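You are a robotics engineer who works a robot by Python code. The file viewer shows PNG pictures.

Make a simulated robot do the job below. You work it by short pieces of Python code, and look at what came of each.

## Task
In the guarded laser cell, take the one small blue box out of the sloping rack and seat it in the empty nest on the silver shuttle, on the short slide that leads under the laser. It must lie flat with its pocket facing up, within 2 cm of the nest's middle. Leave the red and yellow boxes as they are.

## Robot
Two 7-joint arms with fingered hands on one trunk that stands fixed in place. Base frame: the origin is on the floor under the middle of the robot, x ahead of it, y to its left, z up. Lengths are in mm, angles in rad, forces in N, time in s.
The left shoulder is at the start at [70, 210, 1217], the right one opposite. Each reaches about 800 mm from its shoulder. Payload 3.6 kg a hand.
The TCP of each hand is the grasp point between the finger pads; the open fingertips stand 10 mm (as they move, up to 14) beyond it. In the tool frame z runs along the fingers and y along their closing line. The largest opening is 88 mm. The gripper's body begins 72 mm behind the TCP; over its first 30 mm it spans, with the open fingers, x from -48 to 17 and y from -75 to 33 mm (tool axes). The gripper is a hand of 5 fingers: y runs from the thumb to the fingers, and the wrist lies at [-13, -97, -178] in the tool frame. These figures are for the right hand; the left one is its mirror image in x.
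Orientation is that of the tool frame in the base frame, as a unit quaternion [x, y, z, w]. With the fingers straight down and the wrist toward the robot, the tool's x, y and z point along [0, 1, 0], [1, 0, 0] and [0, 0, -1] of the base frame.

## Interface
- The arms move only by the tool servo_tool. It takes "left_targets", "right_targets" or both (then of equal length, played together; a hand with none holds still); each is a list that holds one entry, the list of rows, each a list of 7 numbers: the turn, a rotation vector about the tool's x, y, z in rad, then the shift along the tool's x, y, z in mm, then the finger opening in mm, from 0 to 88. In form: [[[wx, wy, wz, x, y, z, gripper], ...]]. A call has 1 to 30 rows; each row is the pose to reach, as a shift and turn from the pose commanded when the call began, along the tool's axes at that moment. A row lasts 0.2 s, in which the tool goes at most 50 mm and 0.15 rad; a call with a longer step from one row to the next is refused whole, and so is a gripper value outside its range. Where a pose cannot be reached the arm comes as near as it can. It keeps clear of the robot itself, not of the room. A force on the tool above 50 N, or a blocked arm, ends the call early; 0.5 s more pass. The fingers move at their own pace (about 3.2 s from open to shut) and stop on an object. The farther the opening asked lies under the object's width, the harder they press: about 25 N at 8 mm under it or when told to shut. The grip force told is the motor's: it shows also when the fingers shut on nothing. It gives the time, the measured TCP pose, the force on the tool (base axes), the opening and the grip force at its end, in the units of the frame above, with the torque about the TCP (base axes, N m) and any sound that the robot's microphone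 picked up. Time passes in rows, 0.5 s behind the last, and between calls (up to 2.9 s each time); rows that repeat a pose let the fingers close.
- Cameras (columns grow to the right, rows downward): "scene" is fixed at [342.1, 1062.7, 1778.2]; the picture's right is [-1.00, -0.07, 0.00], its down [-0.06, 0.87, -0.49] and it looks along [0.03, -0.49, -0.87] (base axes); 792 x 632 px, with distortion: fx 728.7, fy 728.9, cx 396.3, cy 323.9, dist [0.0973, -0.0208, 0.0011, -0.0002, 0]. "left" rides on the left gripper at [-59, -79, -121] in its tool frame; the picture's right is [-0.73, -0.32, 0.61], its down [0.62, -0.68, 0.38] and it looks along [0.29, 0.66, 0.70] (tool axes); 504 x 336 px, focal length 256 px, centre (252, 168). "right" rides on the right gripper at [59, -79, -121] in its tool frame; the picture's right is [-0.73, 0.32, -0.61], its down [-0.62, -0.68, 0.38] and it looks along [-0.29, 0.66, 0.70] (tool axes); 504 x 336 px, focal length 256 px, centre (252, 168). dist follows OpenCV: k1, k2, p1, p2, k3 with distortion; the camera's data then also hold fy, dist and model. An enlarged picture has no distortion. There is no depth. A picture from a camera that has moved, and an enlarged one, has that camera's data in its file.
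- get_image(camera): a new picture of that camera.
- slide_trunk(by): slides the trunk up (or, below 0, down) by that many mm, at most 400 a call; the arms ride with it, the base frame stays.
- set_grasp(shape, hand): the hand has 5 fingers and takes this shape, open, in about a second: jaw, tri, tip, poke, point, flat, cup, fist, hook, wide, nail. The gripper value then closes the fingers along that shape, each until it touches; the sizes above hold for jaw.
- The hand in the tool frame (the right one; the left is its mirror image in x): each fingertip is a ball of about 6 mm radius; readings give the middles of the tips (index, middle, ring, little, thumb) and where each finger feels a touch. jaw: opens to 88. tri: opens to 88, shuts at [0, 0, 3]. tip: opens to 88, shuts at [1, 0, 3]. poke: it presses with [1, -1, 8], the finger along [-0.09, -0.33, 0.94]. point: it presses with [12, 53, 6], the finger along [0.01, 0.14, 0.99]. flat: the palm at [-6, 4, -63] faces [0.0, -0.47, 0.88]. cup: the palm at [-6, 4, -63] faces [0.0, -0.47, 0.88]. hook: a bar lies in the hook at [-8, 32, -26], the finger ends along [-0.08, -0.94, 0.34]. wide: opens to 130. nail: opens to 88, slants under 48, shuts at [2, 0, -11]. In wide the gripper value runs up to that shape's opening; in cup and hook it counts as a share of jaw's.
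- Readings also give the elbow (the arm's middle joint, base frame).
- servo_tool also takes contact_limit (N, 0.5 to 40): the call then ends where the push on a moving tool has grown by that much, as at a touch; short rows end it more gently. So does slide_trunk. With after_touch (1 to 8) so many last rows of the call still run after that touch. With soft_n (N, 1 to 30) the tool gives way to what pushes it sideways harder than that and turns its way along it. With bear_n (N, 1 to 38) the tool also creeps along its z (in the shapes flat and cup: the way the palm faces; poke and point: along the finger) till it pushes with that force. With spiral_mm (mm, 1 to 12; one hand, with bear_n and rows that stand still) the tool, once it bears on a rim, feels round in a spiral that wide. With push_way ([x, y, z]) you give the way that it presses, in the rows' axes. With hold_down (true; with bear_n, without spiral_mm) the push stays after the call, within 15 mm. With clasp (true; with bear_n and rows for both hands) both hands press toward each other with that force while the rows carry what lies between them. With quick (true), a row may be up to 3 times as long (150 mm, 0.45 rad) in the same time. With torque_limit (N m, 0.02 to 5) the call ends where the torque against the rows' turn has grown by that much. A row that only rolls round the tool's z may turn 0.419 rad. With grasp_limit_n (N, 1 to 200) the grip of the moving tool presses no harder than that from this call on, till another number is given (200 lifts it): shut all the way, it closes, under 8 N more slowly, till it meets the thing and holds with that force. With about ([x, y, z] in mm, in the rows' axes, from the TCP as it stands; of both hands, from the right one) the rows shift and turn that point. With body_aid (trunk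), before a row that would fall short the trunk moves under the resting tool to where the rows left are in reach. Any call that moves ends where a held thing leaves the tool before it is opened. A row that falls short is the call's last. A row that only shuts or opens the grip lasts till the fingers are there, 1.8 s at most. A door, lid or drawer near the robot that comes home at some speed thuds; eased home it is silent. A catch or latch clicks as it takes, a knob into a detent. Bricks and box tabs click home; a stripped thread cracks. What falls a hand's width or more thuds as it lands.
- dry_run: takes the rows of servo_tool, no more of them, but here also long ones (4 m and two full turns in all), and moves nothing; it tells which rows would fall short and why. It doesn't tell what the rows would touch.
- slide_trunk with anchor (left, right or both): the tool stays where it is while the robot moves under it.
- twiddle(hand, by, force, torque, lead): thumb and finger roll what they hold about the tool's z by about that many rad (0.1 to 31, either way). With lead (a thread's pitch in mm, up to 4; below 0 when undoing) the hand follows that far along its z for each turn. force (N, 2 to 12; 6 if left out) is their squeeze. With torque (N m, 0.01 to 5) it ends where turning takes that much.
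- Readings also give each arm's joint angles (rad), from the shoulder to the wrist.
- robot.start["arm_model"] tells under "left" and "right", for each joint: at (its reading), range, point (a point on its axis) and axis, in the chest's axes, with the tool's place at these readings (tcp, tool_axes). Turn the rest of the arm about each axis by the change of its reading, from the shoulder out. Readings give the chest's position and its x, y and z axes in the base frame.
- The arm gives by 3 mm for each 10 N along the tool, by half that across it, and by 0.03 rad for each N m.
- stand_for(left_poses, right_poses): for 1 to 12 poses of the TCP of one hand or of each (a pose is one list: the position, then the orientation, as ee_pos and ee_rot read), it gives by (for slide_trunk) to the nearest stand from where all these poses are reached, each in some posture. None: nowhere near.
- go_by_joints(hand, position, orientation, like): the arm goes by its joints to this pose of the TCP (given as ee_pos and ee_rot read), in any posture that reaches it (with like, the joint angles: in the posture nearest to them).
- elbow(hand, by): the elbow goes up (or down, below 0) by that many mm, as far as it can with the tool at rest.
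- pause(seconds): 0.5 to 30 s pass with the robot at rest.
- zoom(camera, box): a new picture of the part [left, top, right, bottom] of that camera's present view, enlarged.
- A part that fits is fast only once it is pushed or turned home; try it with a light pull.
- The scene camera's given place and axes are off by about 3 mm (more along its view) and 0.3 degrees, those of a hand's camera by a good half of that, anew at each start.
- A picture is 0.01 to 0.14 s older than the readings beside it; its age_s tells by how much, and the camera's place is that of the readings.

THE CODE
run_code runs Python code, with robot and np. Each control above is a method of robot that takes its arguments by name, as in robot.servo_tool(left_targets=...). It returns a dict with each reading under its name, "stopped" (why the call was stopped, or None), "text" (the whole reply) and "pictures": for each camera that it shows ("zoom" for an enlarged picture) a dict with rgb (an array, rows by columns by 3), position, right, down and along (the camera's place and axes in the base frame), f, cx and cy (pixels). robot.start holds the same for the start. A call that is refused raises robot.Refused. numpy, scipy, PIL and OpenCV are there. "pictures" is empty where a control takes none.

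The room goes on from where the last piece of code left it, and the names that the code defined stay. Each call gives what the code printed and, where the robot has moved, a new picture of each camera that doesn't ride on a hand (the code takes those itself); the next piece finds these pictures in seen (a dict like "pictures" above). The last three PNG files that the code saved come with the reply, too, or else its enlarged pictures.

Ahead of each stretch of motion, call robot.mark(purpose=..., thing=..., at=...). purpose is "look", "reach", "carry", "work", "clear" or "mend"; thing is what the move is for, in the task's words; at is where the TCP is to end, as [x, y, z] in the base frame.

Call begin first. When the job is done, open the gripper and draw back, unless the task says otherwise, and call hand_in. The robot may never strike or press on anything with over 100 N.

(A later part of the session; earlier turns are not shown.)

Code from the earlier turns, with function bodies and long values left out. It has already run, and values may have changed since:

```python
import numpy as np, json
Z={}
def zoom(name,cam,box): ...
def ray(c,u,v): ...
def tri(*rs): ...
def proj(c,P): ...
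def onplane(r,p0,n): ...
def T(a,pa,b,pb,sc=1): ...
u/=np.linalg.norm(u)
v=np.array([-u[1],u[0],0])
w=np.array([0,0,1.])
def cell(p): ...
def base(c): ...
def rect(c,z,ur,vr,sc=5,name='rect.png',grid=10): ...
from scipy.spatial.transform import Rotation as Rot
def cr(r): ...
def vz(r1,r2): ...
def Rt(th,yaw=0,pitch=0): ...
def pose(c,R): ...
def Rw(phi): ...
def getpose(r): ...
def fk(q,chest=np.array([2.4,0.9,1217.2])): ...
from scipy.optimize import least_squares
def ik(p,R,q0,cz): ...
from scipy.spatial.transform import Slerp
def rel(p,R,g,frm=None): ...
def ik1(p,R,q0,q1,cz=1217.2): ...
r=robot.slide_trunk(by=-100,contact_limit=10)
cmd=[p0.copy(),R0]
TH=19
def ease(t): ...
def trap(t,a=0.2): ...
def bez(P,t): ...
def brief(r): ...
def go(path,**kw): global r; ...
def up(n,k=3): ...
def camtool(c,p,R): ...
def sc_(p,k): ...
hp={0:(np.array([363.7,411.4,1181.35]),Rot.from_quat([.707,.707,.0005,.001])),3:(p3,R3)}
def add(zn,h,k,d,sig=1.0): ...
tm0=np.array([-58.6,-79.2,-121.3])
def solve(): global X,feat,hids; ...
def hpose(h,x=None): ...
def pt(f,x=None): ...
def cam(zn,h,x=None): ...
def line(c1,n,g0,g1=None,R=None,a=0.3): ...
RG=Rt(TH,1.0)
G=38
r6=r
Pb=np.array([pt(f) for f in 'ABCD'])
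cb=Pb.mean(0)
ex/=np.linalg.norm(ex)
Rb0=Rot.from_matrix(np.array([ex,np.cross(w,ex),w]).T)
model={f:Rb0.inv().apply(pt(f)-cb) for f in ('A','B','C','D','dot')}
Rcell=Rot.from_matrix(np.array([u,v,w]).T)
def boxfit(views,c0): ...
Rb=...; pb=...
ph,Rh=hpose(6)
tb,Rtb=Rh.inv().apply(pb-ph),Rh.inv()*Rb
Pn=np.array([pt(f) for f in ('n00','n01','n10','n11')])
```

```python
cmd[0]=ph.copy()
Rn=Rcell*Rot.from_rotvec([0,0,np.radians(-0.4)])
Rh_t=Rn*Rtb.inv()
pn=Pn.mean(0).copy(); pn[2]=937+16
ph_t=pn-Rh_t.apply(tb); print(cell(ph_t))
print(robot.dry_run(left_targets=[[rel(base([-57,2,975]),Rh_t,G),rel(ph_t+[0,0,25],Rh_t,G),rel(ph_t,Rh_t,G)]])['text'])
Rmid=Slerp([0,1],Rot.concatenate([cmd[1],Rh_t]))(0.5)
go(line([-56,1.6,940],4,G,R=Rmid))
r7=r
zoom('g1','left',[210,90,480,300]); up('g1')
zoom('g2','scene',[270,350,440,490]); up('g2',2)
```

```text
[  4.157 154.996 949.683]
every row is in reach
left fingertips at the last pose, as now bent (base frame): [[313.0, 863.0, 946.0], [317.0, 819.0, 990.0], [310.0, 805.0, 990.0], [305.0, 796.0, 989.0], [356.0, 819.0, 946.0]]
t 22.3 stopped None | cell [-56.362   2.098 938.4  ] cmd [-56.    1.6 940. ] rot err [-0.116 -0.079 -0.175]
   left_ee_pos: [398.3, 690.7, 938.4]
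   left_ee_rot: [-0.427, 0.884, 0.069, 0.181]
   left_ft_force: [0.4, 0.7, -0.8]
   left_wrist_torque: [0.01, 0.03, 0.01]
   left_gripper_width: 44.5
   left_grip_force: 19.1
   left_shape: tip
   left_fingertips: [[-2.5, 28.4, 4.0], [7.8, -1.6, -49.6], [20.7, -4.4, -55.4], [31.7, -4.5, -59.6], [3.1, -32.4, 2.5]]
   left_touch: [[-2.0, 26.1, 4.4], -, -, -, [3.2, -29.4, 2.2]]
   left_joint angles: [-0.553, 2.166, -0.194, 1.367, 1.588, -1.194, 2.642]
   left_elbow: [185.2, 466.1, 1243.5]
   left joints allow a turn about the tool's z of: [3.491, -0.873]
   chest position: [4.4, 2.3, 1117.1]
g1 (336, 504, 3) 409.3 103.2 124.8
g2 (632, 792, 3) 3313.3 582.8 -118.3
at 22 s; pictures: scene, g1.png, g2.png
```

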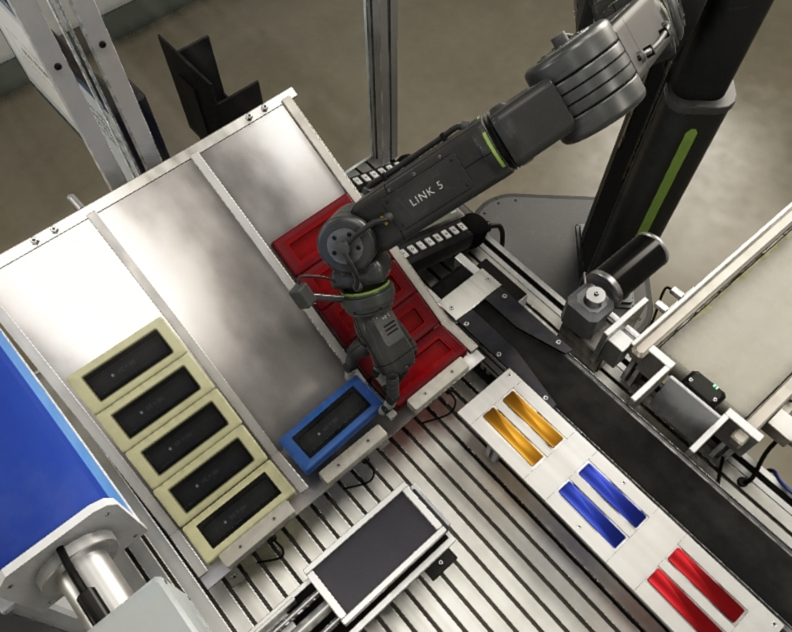

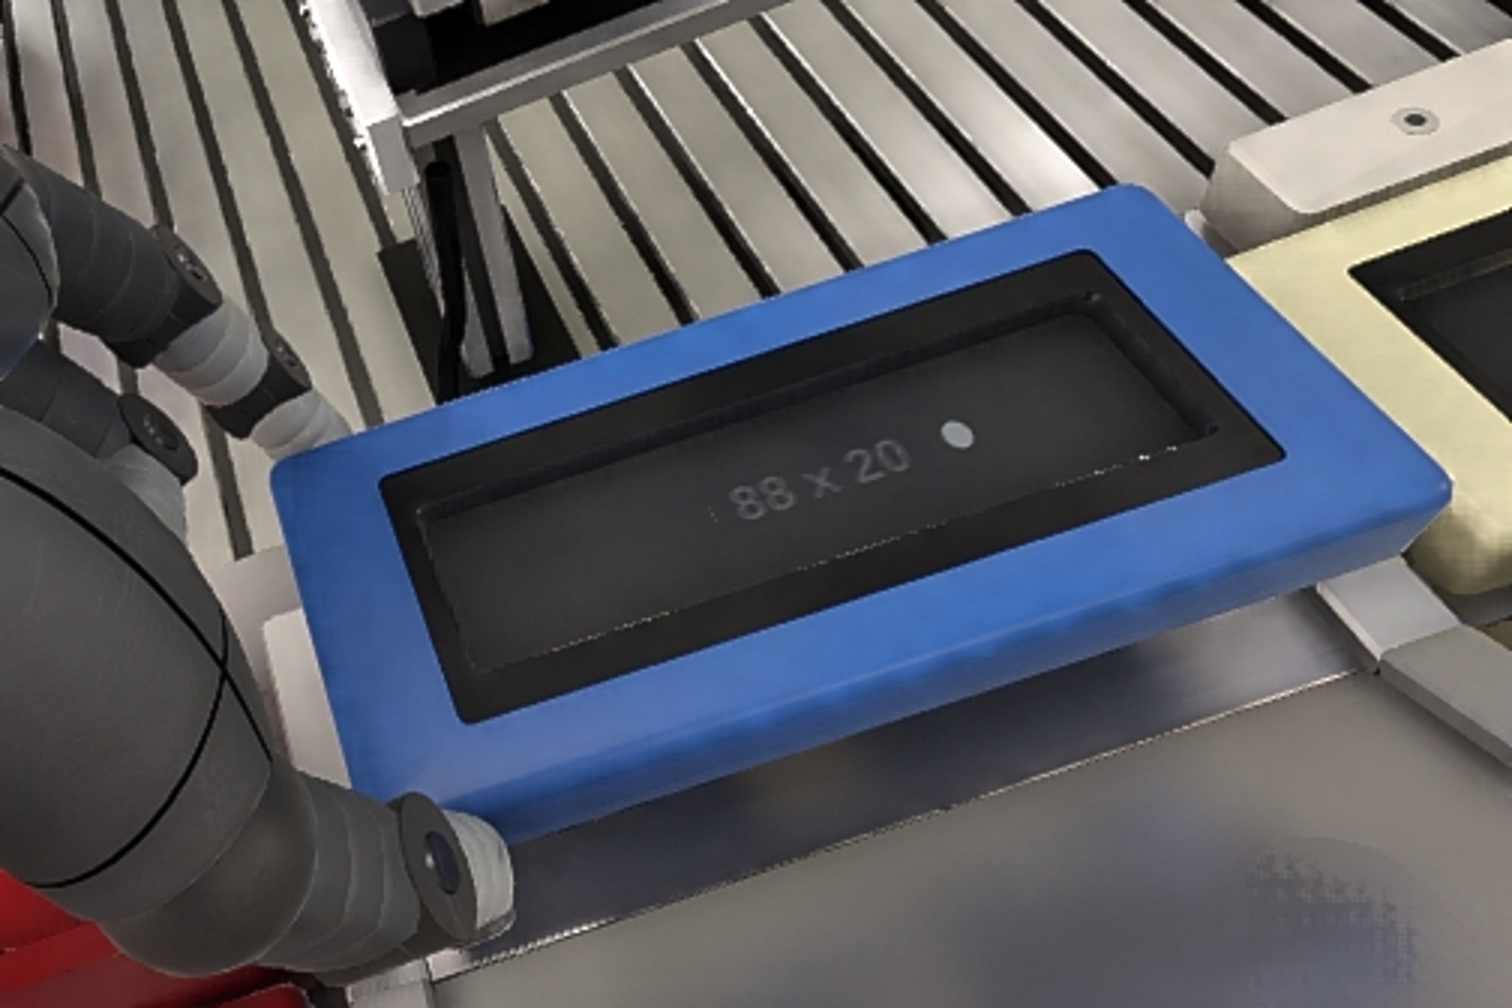

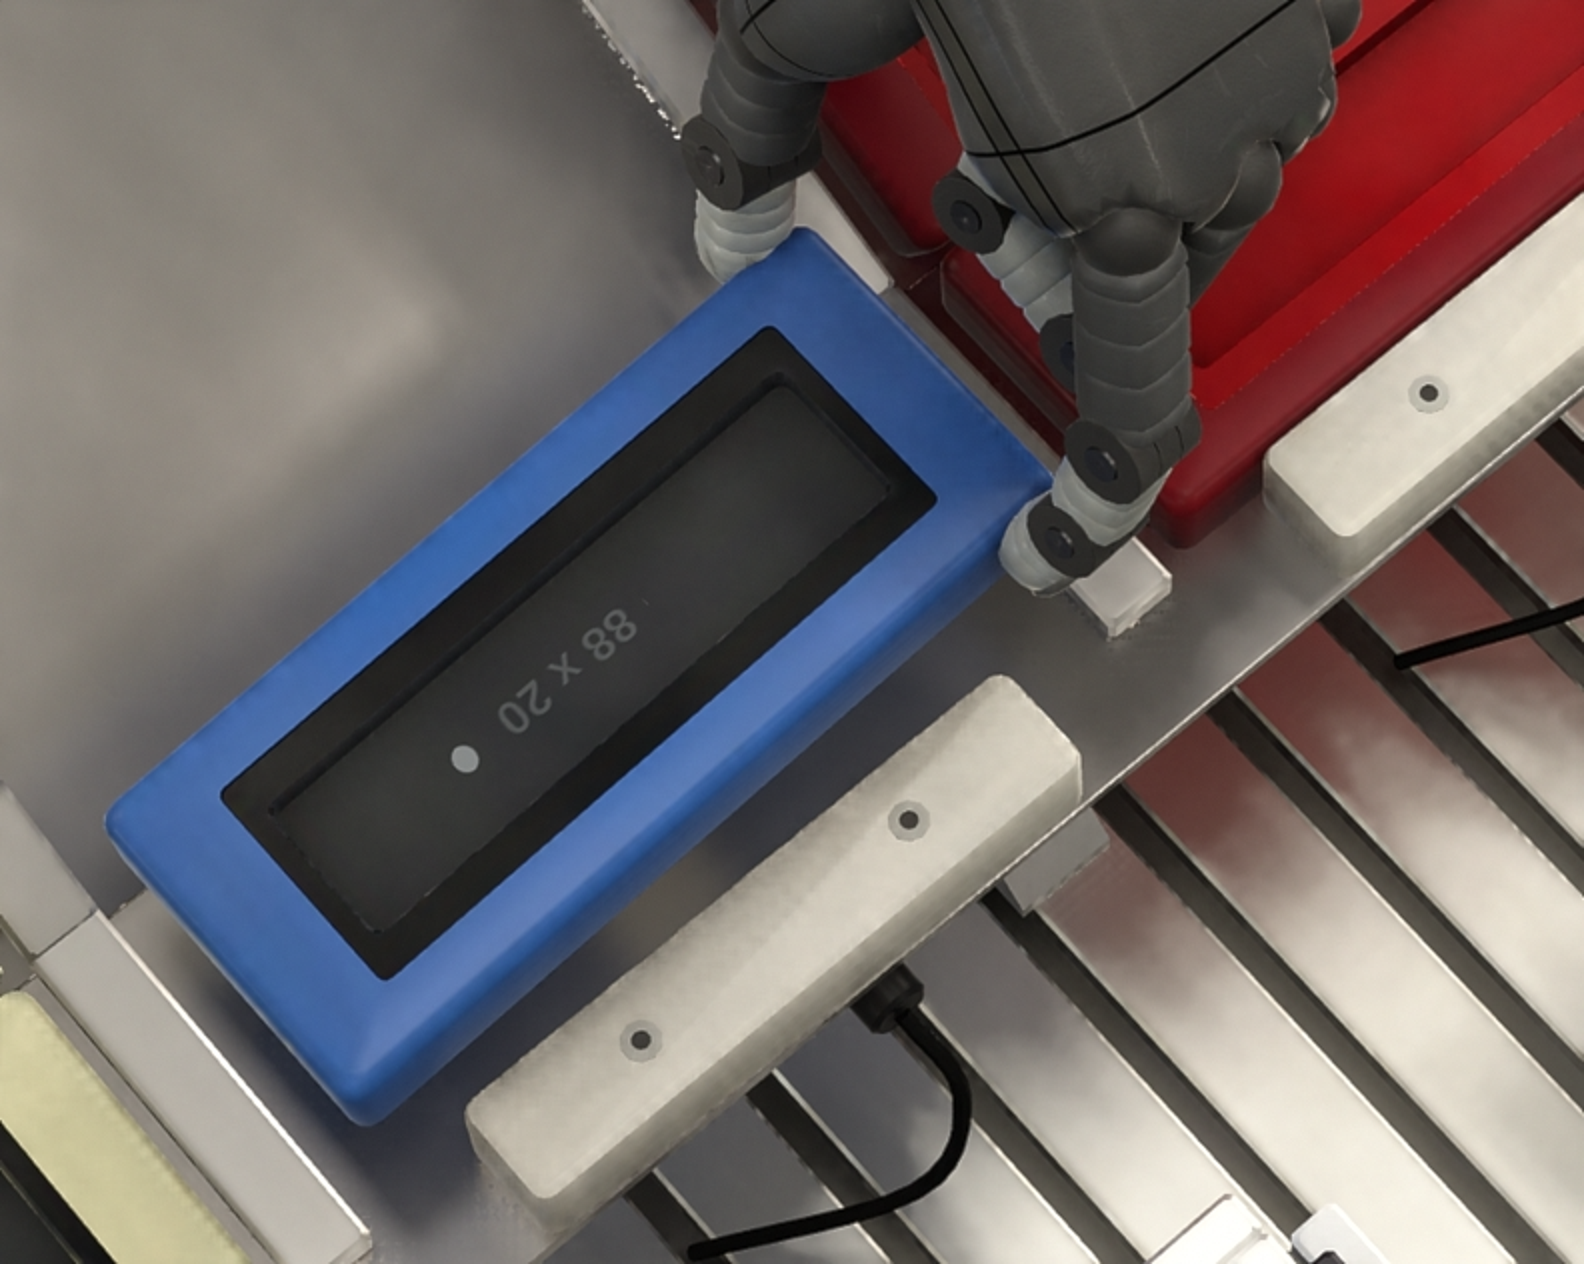

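```python
def handest(r,c):
    p,R=getpose(r)
    pc=np.array(c['position'])-R.apply(tm0)
    print('reading',cell(p),'from cam',cell(pc),'cmd',cell(cmd[0]))
    return (p+pc+cmd[0])/3,R
h7=handest(r7,Z['g1'])
vh=(cam('g1',h7),3,{'A':(1288,457),'B':(464,725),'C':(377,479),'D':(1089,247),'dot':(957,434)})
vs=(cam('g2',None),2,{'A':(219,796),'B':(770,324),'C':(939,500),'D':(387,982),'dot':(465,759)})
boxfit([vh],cb); pb,Rb=boxfit([vh,vs],cb)
tb7,Rtb7=h7[1].inv().apply(pb-h7[0]),h7[1].inv()*Rb
print('change in hand (box axes)',np.degrees((Rtb.inv()*Rtb7).as_rotvec()))
for t in np.array(r7['left_fingertips'])[[0,4]]: print('tip in box',Rtb7.inv().apply(t-tb7))
```

```text
reading [-56.362   2.098 938.4  ] from cam [-55.579   2.71  938.437] cmd [-56.    1.6 940. ]
box top centre [  0.768   0.37  937.317] rot (u,v,z) deg [-0.699  5.005  0.335] rms 0.22319890505155224
bottom corners [[-63.2 -27.2 927.2]
 [-63.6  26.8 926.6]
 [ 62.3 -26.5 916.2]
 [ 62.   27.5 915.6]]
box top centre [  0.652   0.577 937.143] rot (u,v,z) deg [-0.757  4.977  0.44 ] rms 0.5754704678091438
bottom corners [[-63.3 -27.1 927. ]
 [-63.7  26.9 926.3]
 [ 62.2 -26.2 916.1]
 [ 61.8  27.8 915.4]]
change in hand (box axes) [-2.394  1.527  6.014]
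tip in box [-55.126  30.577  -6.292]
tip in box [-55.181 -30.497  -5.834]
at 22 s; pictures: none, as the robot has not moved
```

```python
cmd[0]=h7[0].copy()
Rh_t=Rot.from_rotvec(w*np.radians(-2.5))*Rn*Rtb7.inv()
N=13; ts=trap(np.arange(1,N+1)/N,0.3)
ctrl=[cell(cmd[0]),[-52,12,995],[-5,125,1000],[5,152.5,972]]
sl=Slerp([0,1],Rot.concatenate([cmd[1],Rh_t]))
path=[(base(bez(ctrl,t)),sl(min(1,t*1.5)),G) for t in ts]
print(np.array([cell(p[0]) for p in path]).round())
d=robot.dry_run(left_targets=[[rel(*x) for x in path]]); print(d['text'])
if 'every row' in d['text']:
    robot.mark(purpose='carry',thing='small blue box',at=[float(x) for x in base([5,153,950])])
    go(path)
    r8=r
    zoom('h1','left',[210,90,480,310]); up('h1')
    zoom('h2','scene',[290,450,470,632]); up('h2',2)
```

```text
[[-56.   3. 941.]
 [-55.   5. 948.]
 [-53.  10. 958.]
 [-48.  22. 969.]
 [-40.  40. 979.]
 [-32.  60. 985.]
 [-23.  82. 988.]
 [-15. 103. 988.]
 [ -6. 123. 986.]
 [ -0. 138. 981.]
 [  3. 147. 976.]
 [  5. 151. 973.]
 [  5. 153. 972.]]
every row is in reach
left fingertips at the last pose, as now bent (base frame): [[318.0, 862.0, 969.0], [317.0, 818.0, 1013.0], [308.0, 806.0, 1012.0], [301.0, 797.0, 1011.0], [359.0, 817.0, 970.0]]
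t 25.6 stopped None | cell [  7.237 152.555 971.9  ] cmd [  5.  152.5 972. ] rot err [-0.102  0.23  -0.002]
   left_ee_pos: [336.0, 841.7, 971.9]
   left_ee_rot: [-0.396, 0.888, 0.083, 0.219]
   left_ft_force: [-0.8, -0.3, -0.6]
   left_wrist_torque: [0.0, 0.0, 0.02]
   left_gripper_width: 44.0
   left_grip_force: 20.9
   left_shape: tip
   left_fingertips: [[-1.9, 28.1, 2.7], [7.8, -1.6, -49.6], [20.7, -4.4, -55.4], [31.7, -4.5, -59.6], [4.2, -32.5, 2.2]]
   left_touch: [[-1.5, 25.8, 3.5], -, -, -, [3.6, -29.1, 2.3]]
   left_joint angles: [-0.518, 1.962, -0.244, 0.881, 1.573, -1.007, 2.166]
   left_elbow: [150.4, 499.6, 1202.6]
   left joints allow a turn about the tool's z of: [2.269, -0.349]
   chest position: [1.8, 2.7, 1117.3]
h1 (336, 504, 3) 390.7 119.1 119.1
h2 (632, 792, 3) 2598.1 453.5 -447.0
at 26 s; pictures: scene, h1.png, h2.png
```

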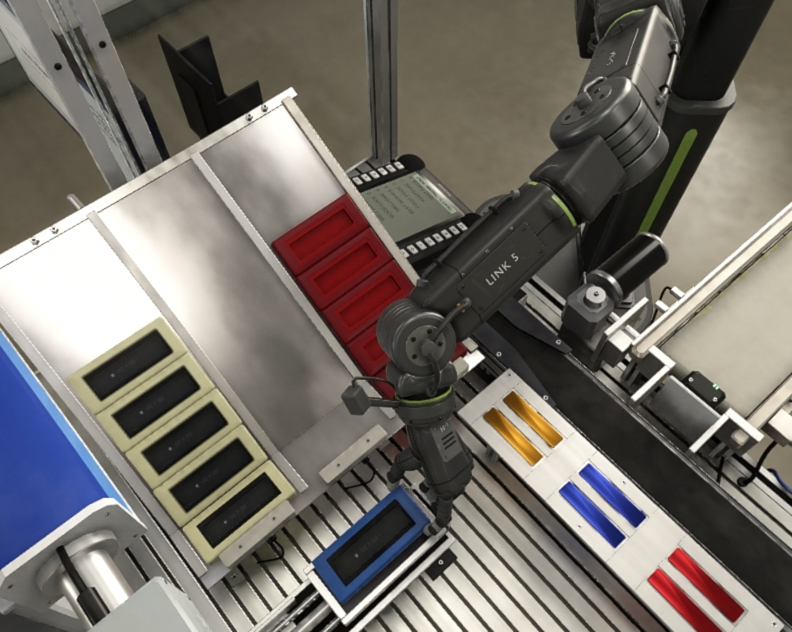

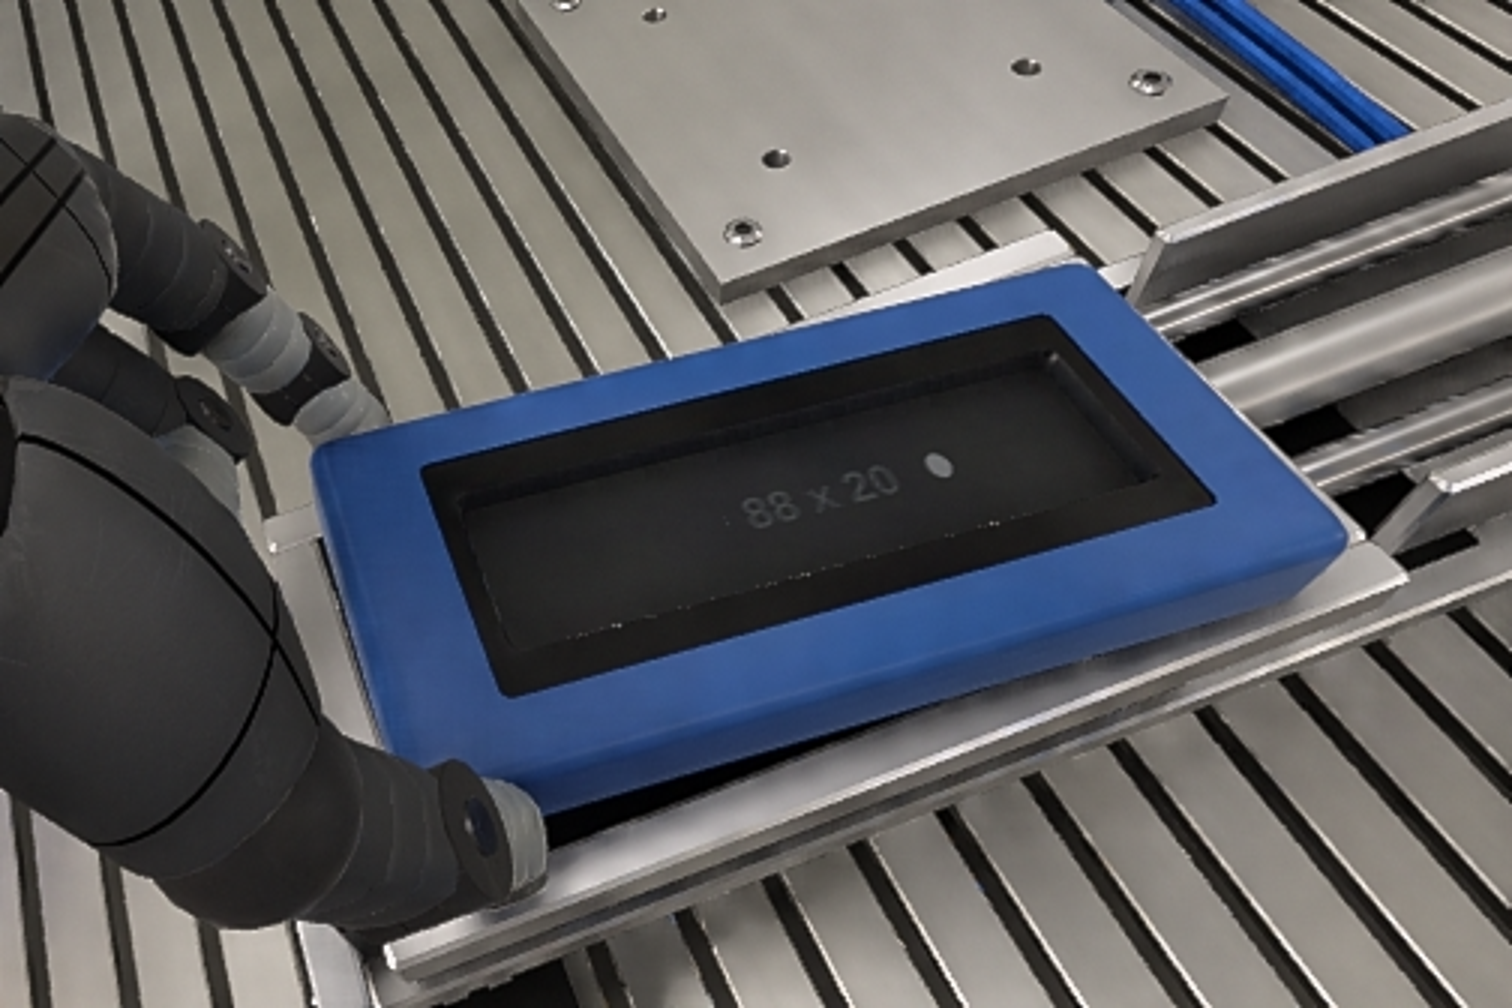

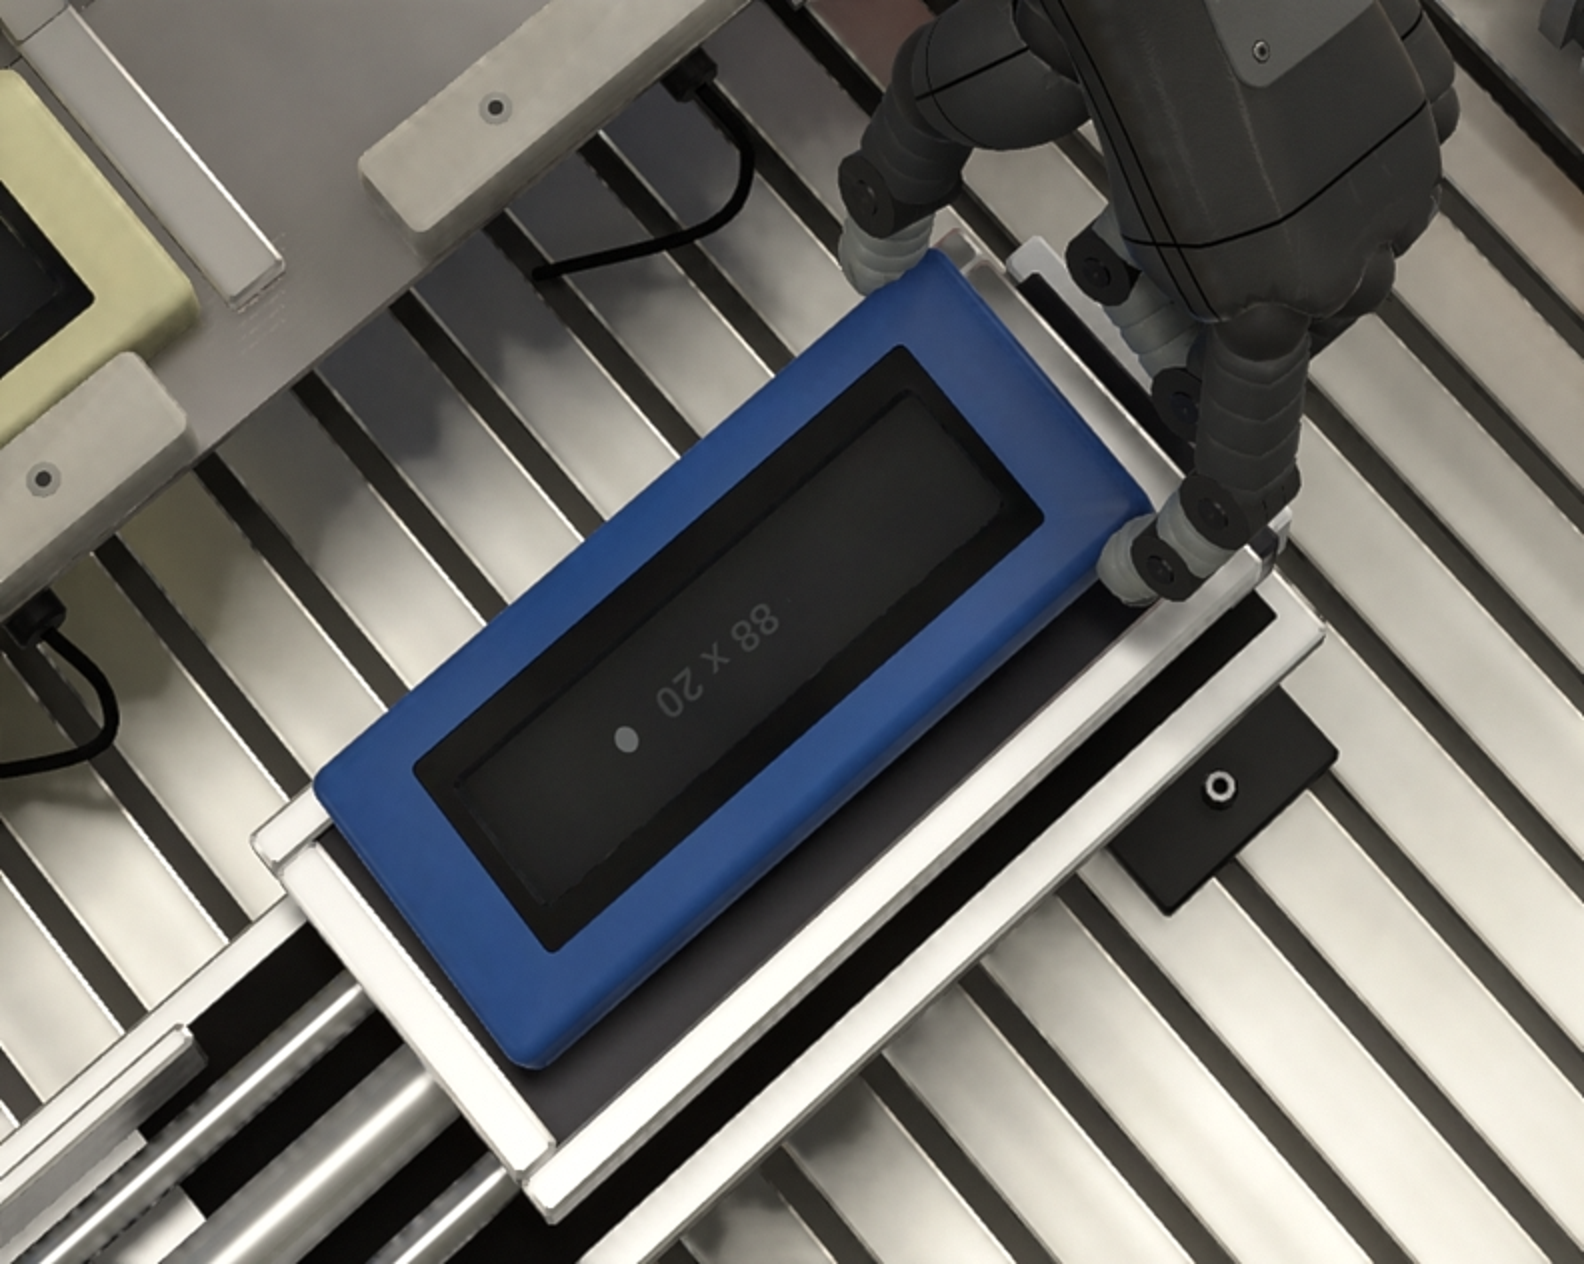

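```python
hp[8]=handest(r8,Z['h1'])
add('h1',8,3,{'n00':(390,956),'n10':(1404,575),'n11':(1054,231),'n01':(267,522)},1.2)
solve()
for f in ('n00','n01','n10','n11'): print(f,cell(pt(f)))
vh=(cam('h1',8),3,{'A':(1220,501),'B':(507,699),'C':(418,468),'D':(1048,312),'dot':(938,465)})
vs=(cam('h2',None),2,{'A':(411,768),'B':(901,342),'C':(1046,519),'D':(552,955),'dot':(626,739)})
Pn=np.array([pt(f) for f in ('n00','n01','n10','n11')]); print('nest',cell(Pn.mean(0)))
boxfit([vh],Pn.mean(0)); pb,Rb=boxfit([vh,vs],Pn.mean(0))
h8=hpose(8); print('hand',cell(h8[0]))
tb8,Rtb8=h8[1].inv().apply(pb-h8[0]),h8[1].inv()*Rb
print('change in hand (box axes)',np.degrees((Rtb7.inv()*Rtb8).as_rotvec()))
for t in np.array(r8['left_fingertips'])[[0,4]]: print('tip in box',Rtb8.inv().apply(t-tb8))
```

```text
reading [  7.237 152.555 971.9  ] from cam [  6.631 153.469 971.103] cmd [  5.  152.5 972. ]
cost 16.193477378556953 n 65 
scene [-2.739 -0.002 -0.757  0.114  0.034 -0.227] mount [-0.242  0.276 -0.832  0.013 -0.04  -0.116] 
poses [[ 0.234 -0.354 -0.181 -0.047  0.061  0.025]
 [-0.693  0.261  0.38   0.019  0.021  0.125]
 [-0.268  0.961  0.161 -0.023 -0.023 -0.143]
 [ 0.636 -0.277 -0.156 -0.001 -0.01  -0.014]
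 [ 0.315 -0.591 -0.143 -0.025  0.005  0.007]]
n00 [-12.679 117.475 941.647]
n01 [-12.543 189.298 940.801]
n10 [133.391 116.389 940.74 ]
n11 [133.992 187.821 940.019]
nest [ 60.54  152.746 940.802]
box top centre [ 61.432 147.589 965.706] rot (u,v,z) deg [-0.745  9.575 -1.649] rms 0.38131934032032766
bottom corners [[ -4.1 122.3 960.8]
 [ -2.6 176.3 960. ]
 [120.1 118.6 939.9]
 [121.6 172.5 939.1]]
box top centre [ 61.752 147.545 965.351] rot (u,v,z) deg [-0.874  9.126 -2.08 ] rms 0.8795628737387504
bottom corners [[ -3.9 122.7 960. ]
 [ -2.  176.7 959. ]
 [120.4 118.  940.1]
 [122.3 172.  939.1]]
hand [  6.091 152.202 971.525]
change in hand (box axes) [-1.171  8.842  0.801]
tip in box [-55.035  30.825  -4.315]
tip in box [-55.74  -30.047  -6.286]
at 26 s; pictures: none, as the robot has not moved
```

```python
cmd[0]=h8[0].copy()
c0=cell(cmd[0])
R9=Rot.from_rotvec(w*np.radians(1.7))*Rot.from_rotvec(-v*np.radians(1.5))*cmd[1]
sl=Slerp([0,1],Rot.concatenate([cmd[1],R9]))
fr=[.35,.8,1,1,1,1]; dz=[0,0,-2,-6,-11,-14]
path=[(base(c0+[-1.2*f,3.2*f,z]),sl(f),G) for f,z in zip(fr,dz)]
go(path,contact_limit=6)
r9=r
zoom('i1','left',[210,70,480,290]); up('i1')
zoom('i2','scene',[290,450,470,632]); up('i2',2)
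```

```text
t 27.7 stopped None | cell [  4.781 155.751 958.4  ] cmd [  4.891 155.402 957.525] rot err [-0.093  0.17   0.026]
   left_ee_pos: [332.0, 842.2, 958.4]
   left_ee_rot: [-0.408, 0.879, 0.091, 0.23]
   left_ft_force: [0.2, -0.5, -0.5]
   left_wrist_torque: [0.02, -0.04, 0.03]
   left_gripper_width: 43.9
   left_grip_force: 18.4
   left_shape: tip
   left_fingertips: [[-3.0, 28.3, 2.1], [7.8, -1.6, -49.6], [20.7, -4.4, -55.4], [31.7, -4.5, -59.6], [5.6, -32.0, 1.8]]
   left_touch: [[-1.5, 26.0, 3.6], -, -, -, [4.4, -29.3, 2.6]]
   left_joint angles: [-0.541, 1.95, -0.248, 0.901, 1.546, -0.986, 2.246]
   left_elbow: [149.5, 499.5, 1194.9]
   left joints allow a turn about the tool's z of: [2.443, -0.349]
   chest position: [1.8, 2.7, 1117.3]
i1 (336, 504, 3) 390.7 119.1 149.7
i2 (632, 792, 3) 2598.1 453.5 -447.0
at 28 s; pictures: scene, i1.png, i2.png
```

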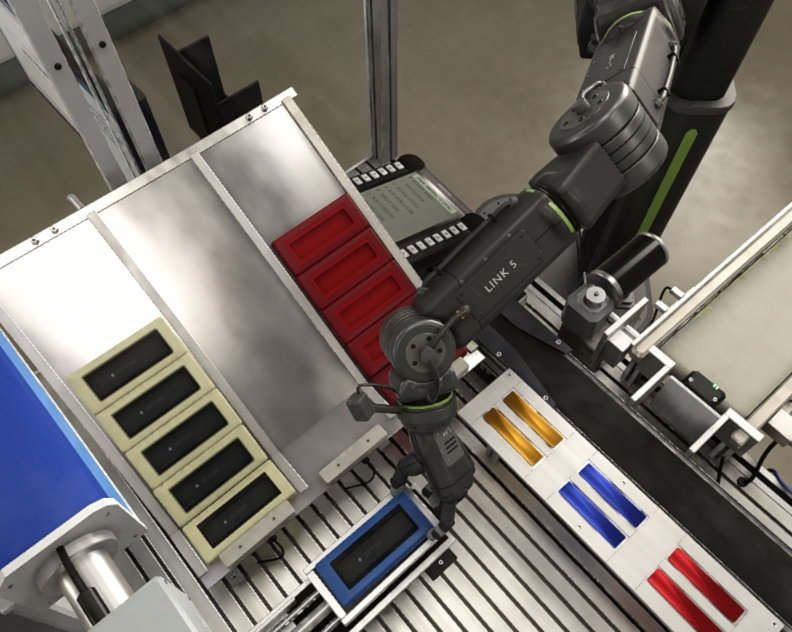

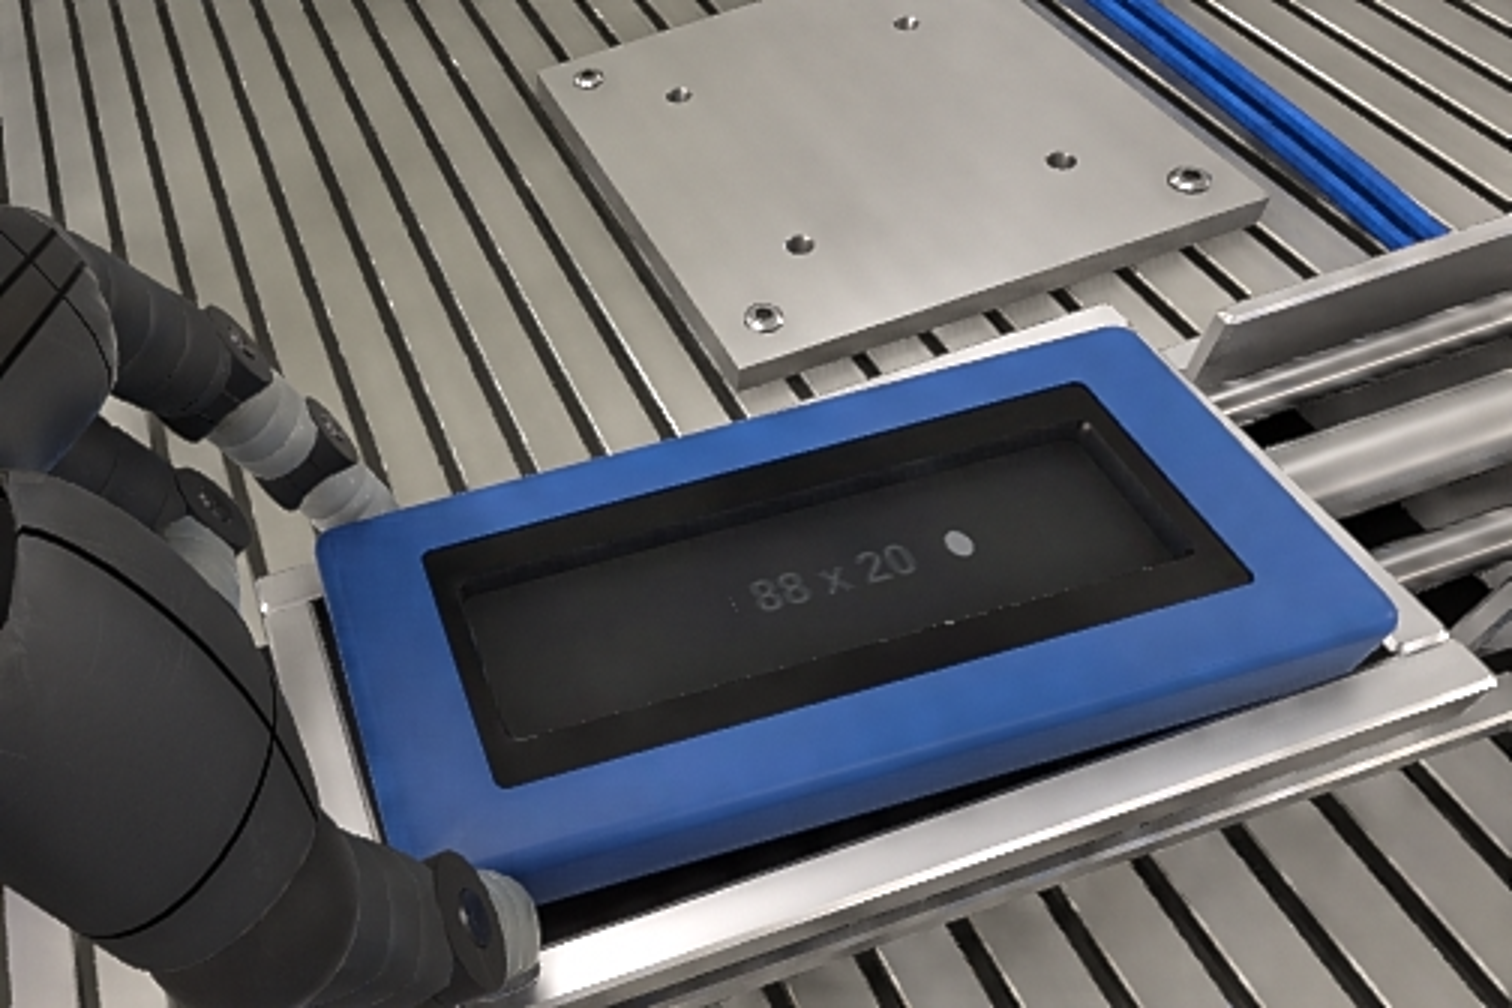

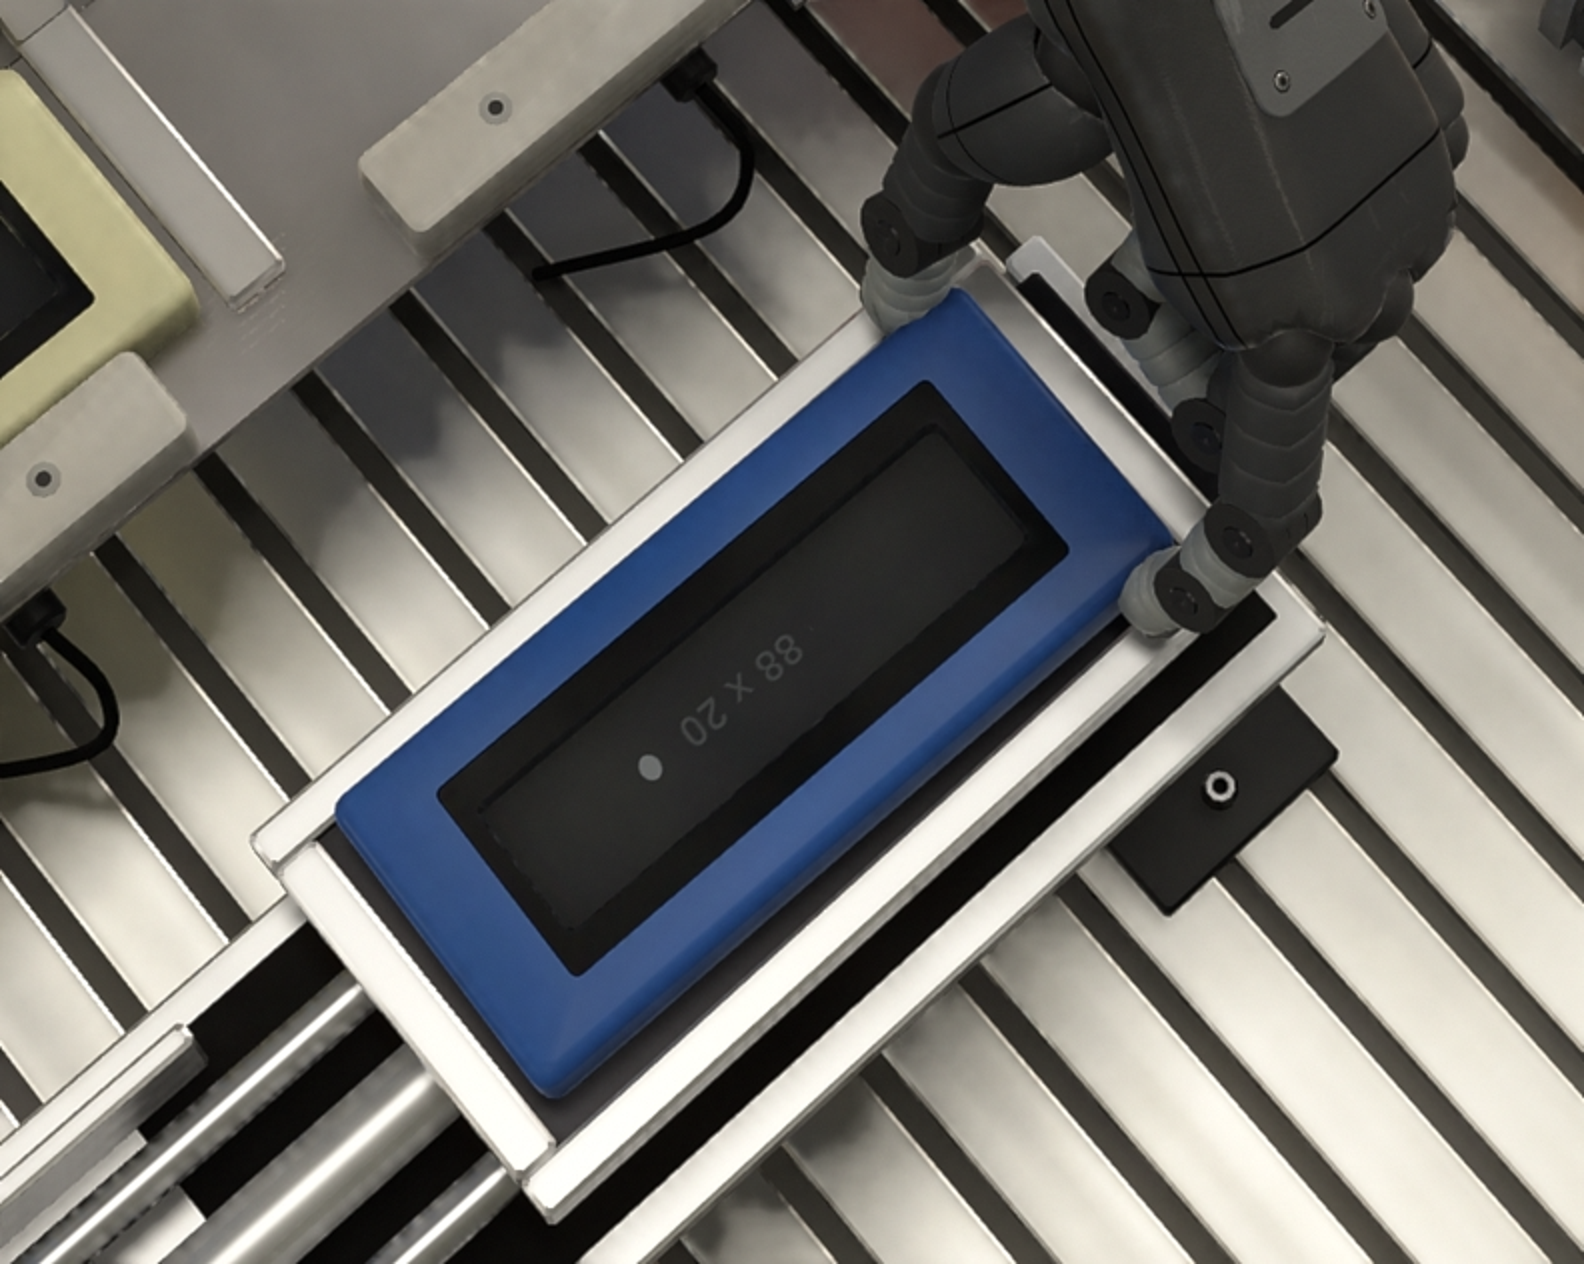

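```python
hp[9]=handest(r9,Z['i1'])
add('i1',9,3,{'n10':(1493,681),'n11':(1110,306),'n01':(256,583)},1.2)
solve()
vh=(cam('i1',9),3,{'A':(1258,580),'B':(502,790),'C':(422,552),'D':(1081,378),'dot':(959,543)})
vs=(cam('i2',None),2,{'A':(435,794),'B':(927,377),'C':(1072,551),'D':(576,979),'dot':(650,767)})
Pn=np.array([pt(f) for f in ('n00','n01','n10','n11')]); print('nest',cell(Pn.mean(0)))
boxfit([vh],Pn.mean(0)); pb,Rb=boxfit([vh,vs],Pn.mean(0))
h9=hpose(9); print('hand',cell(h9[0]))
for t in np.array(r9['left_fingertips'])[[0,4]]: print('tip',cell(h9[0]+h9[1].apply(t)),Rb.inv().apply(h9[0]+h9[1].apply(t)-pb))
```

```text
reading [  4.781 155.751 958.4  ] from cam [  5.383 156.593 956.707] cmd [  4.891 155.402 957.525]
cost 16.69356329775161 n 71 
scene [-2.792 -0.055 -0.841  0.113  0.031 -0.224] mount [-0.233  0.29  -0.815  0.015 -0.039 -0.113] 
poses [[ 0.249 -0.353 -0.189 -0.048  0.061  0.027]
 [-0.679  0.224  0.374  0.029  0.018  0.127]
 [-0.252  0.933  0.176 -0.022 -0.023 -0.142]
 [ 0.643 -0.289 -0.159 -0.001 -0.01  -0.014]
 [ 0.341 -0.644 -0.125 -0.018  0.002  0.01 ]
 [-0.074  0.133 -0.009 -0.019  0.008 -0.013]]
nest [ 60.513 152.7   940.827]
box top centre [ 61.079 151.981 957.148] rot (u,v,z) deg [ 0.768  4.12  -1.635] rms 0.3550197371217125
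bottom corners [[ -3.7 127.  945.4]
 [ -2.1 181.  946.1]
 [122.  123.5 936.3]
 [123.5 177.4 937. ]]
box top centre [ 60.741 151.788 957.574] rot (u,v,z) deg [ 0.235  3.871 -1.946] rms 0.6591823986582477
bottom corners [[ -4.1 127.  945.8]
 [ -2.2 181.  945.9]
 [121.6 122.8 937.3]
 [123.4 176.7 937.4]]
hand [  5.061 156.062 957.535]
tip [  6.695 184.526 956.339] [-54.914  30.874  -5.048]
tip [  3.28  123.749 954.167] [-56.119 -29.99   -7.126]
at 28 s; pictures: none, as the robot has not moved
```

```python
cmd[0]=h9[0].copy(); c0=cell(cmd[0])
go(line(c0+[0.3,-0.7,-8.2],4,G,R=Rot.from_rotvec(w*np.radians(0.6))*cmd[1]),contact_limit=4)
r10=r
zoom('j1','left',[210,70,490,295]); up('j1')
zoom('j2','scene',[290,450,470,632]); up('j2',2)
```

```text
t 28.9 stopped None | cell [  5.838 155.109 951.9  ] cmd [  5.361 155.362 949.335] rot err [-0.053 -0.264  0.038]
   left_ee_pos: [333.2, 842.5, 951.9]
   left_ee_rot: [-0.413, 0.876, 0.091, 0.233]
   left_ft_force: [-1.3, -0.3, 1.6]
   left_wrist_torque: [-0.09, -0.06, 0.06]
   left_gripper_width: 44.5
   left_grip_force: 20.0
   left_shape: tip
   left_fingertips: [[-4.1, 28.2, 4.4], [7.8, -1.6, -49.6], [20.7, -4.4, -55.4], [31.7, -4.5, -59.6], [4.1, -31.9, 1.9]]
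   left_touch: [[-3.9, 26.1, 4.1], -, -, -, [4.2, -30.1, 3.5]]
   left_joint angles: [-0.583, 1.943, -0.216, 0.888, 1.55, -0.979, 2.264]
   left_elbow: [150.5, 497.0, 1188.5]
   left joints allow a turn about the tool's z of: [1.571, -0.349]
   chest position: [2.0, 2.1, 1117.6]
j1 (336, 504, 3) 382.0 127.7 146.3
j2 (632, 792, 3) 2598.1 453.5 -447.0
at 29 s; pictures: scene, j1.png, j2.png
```

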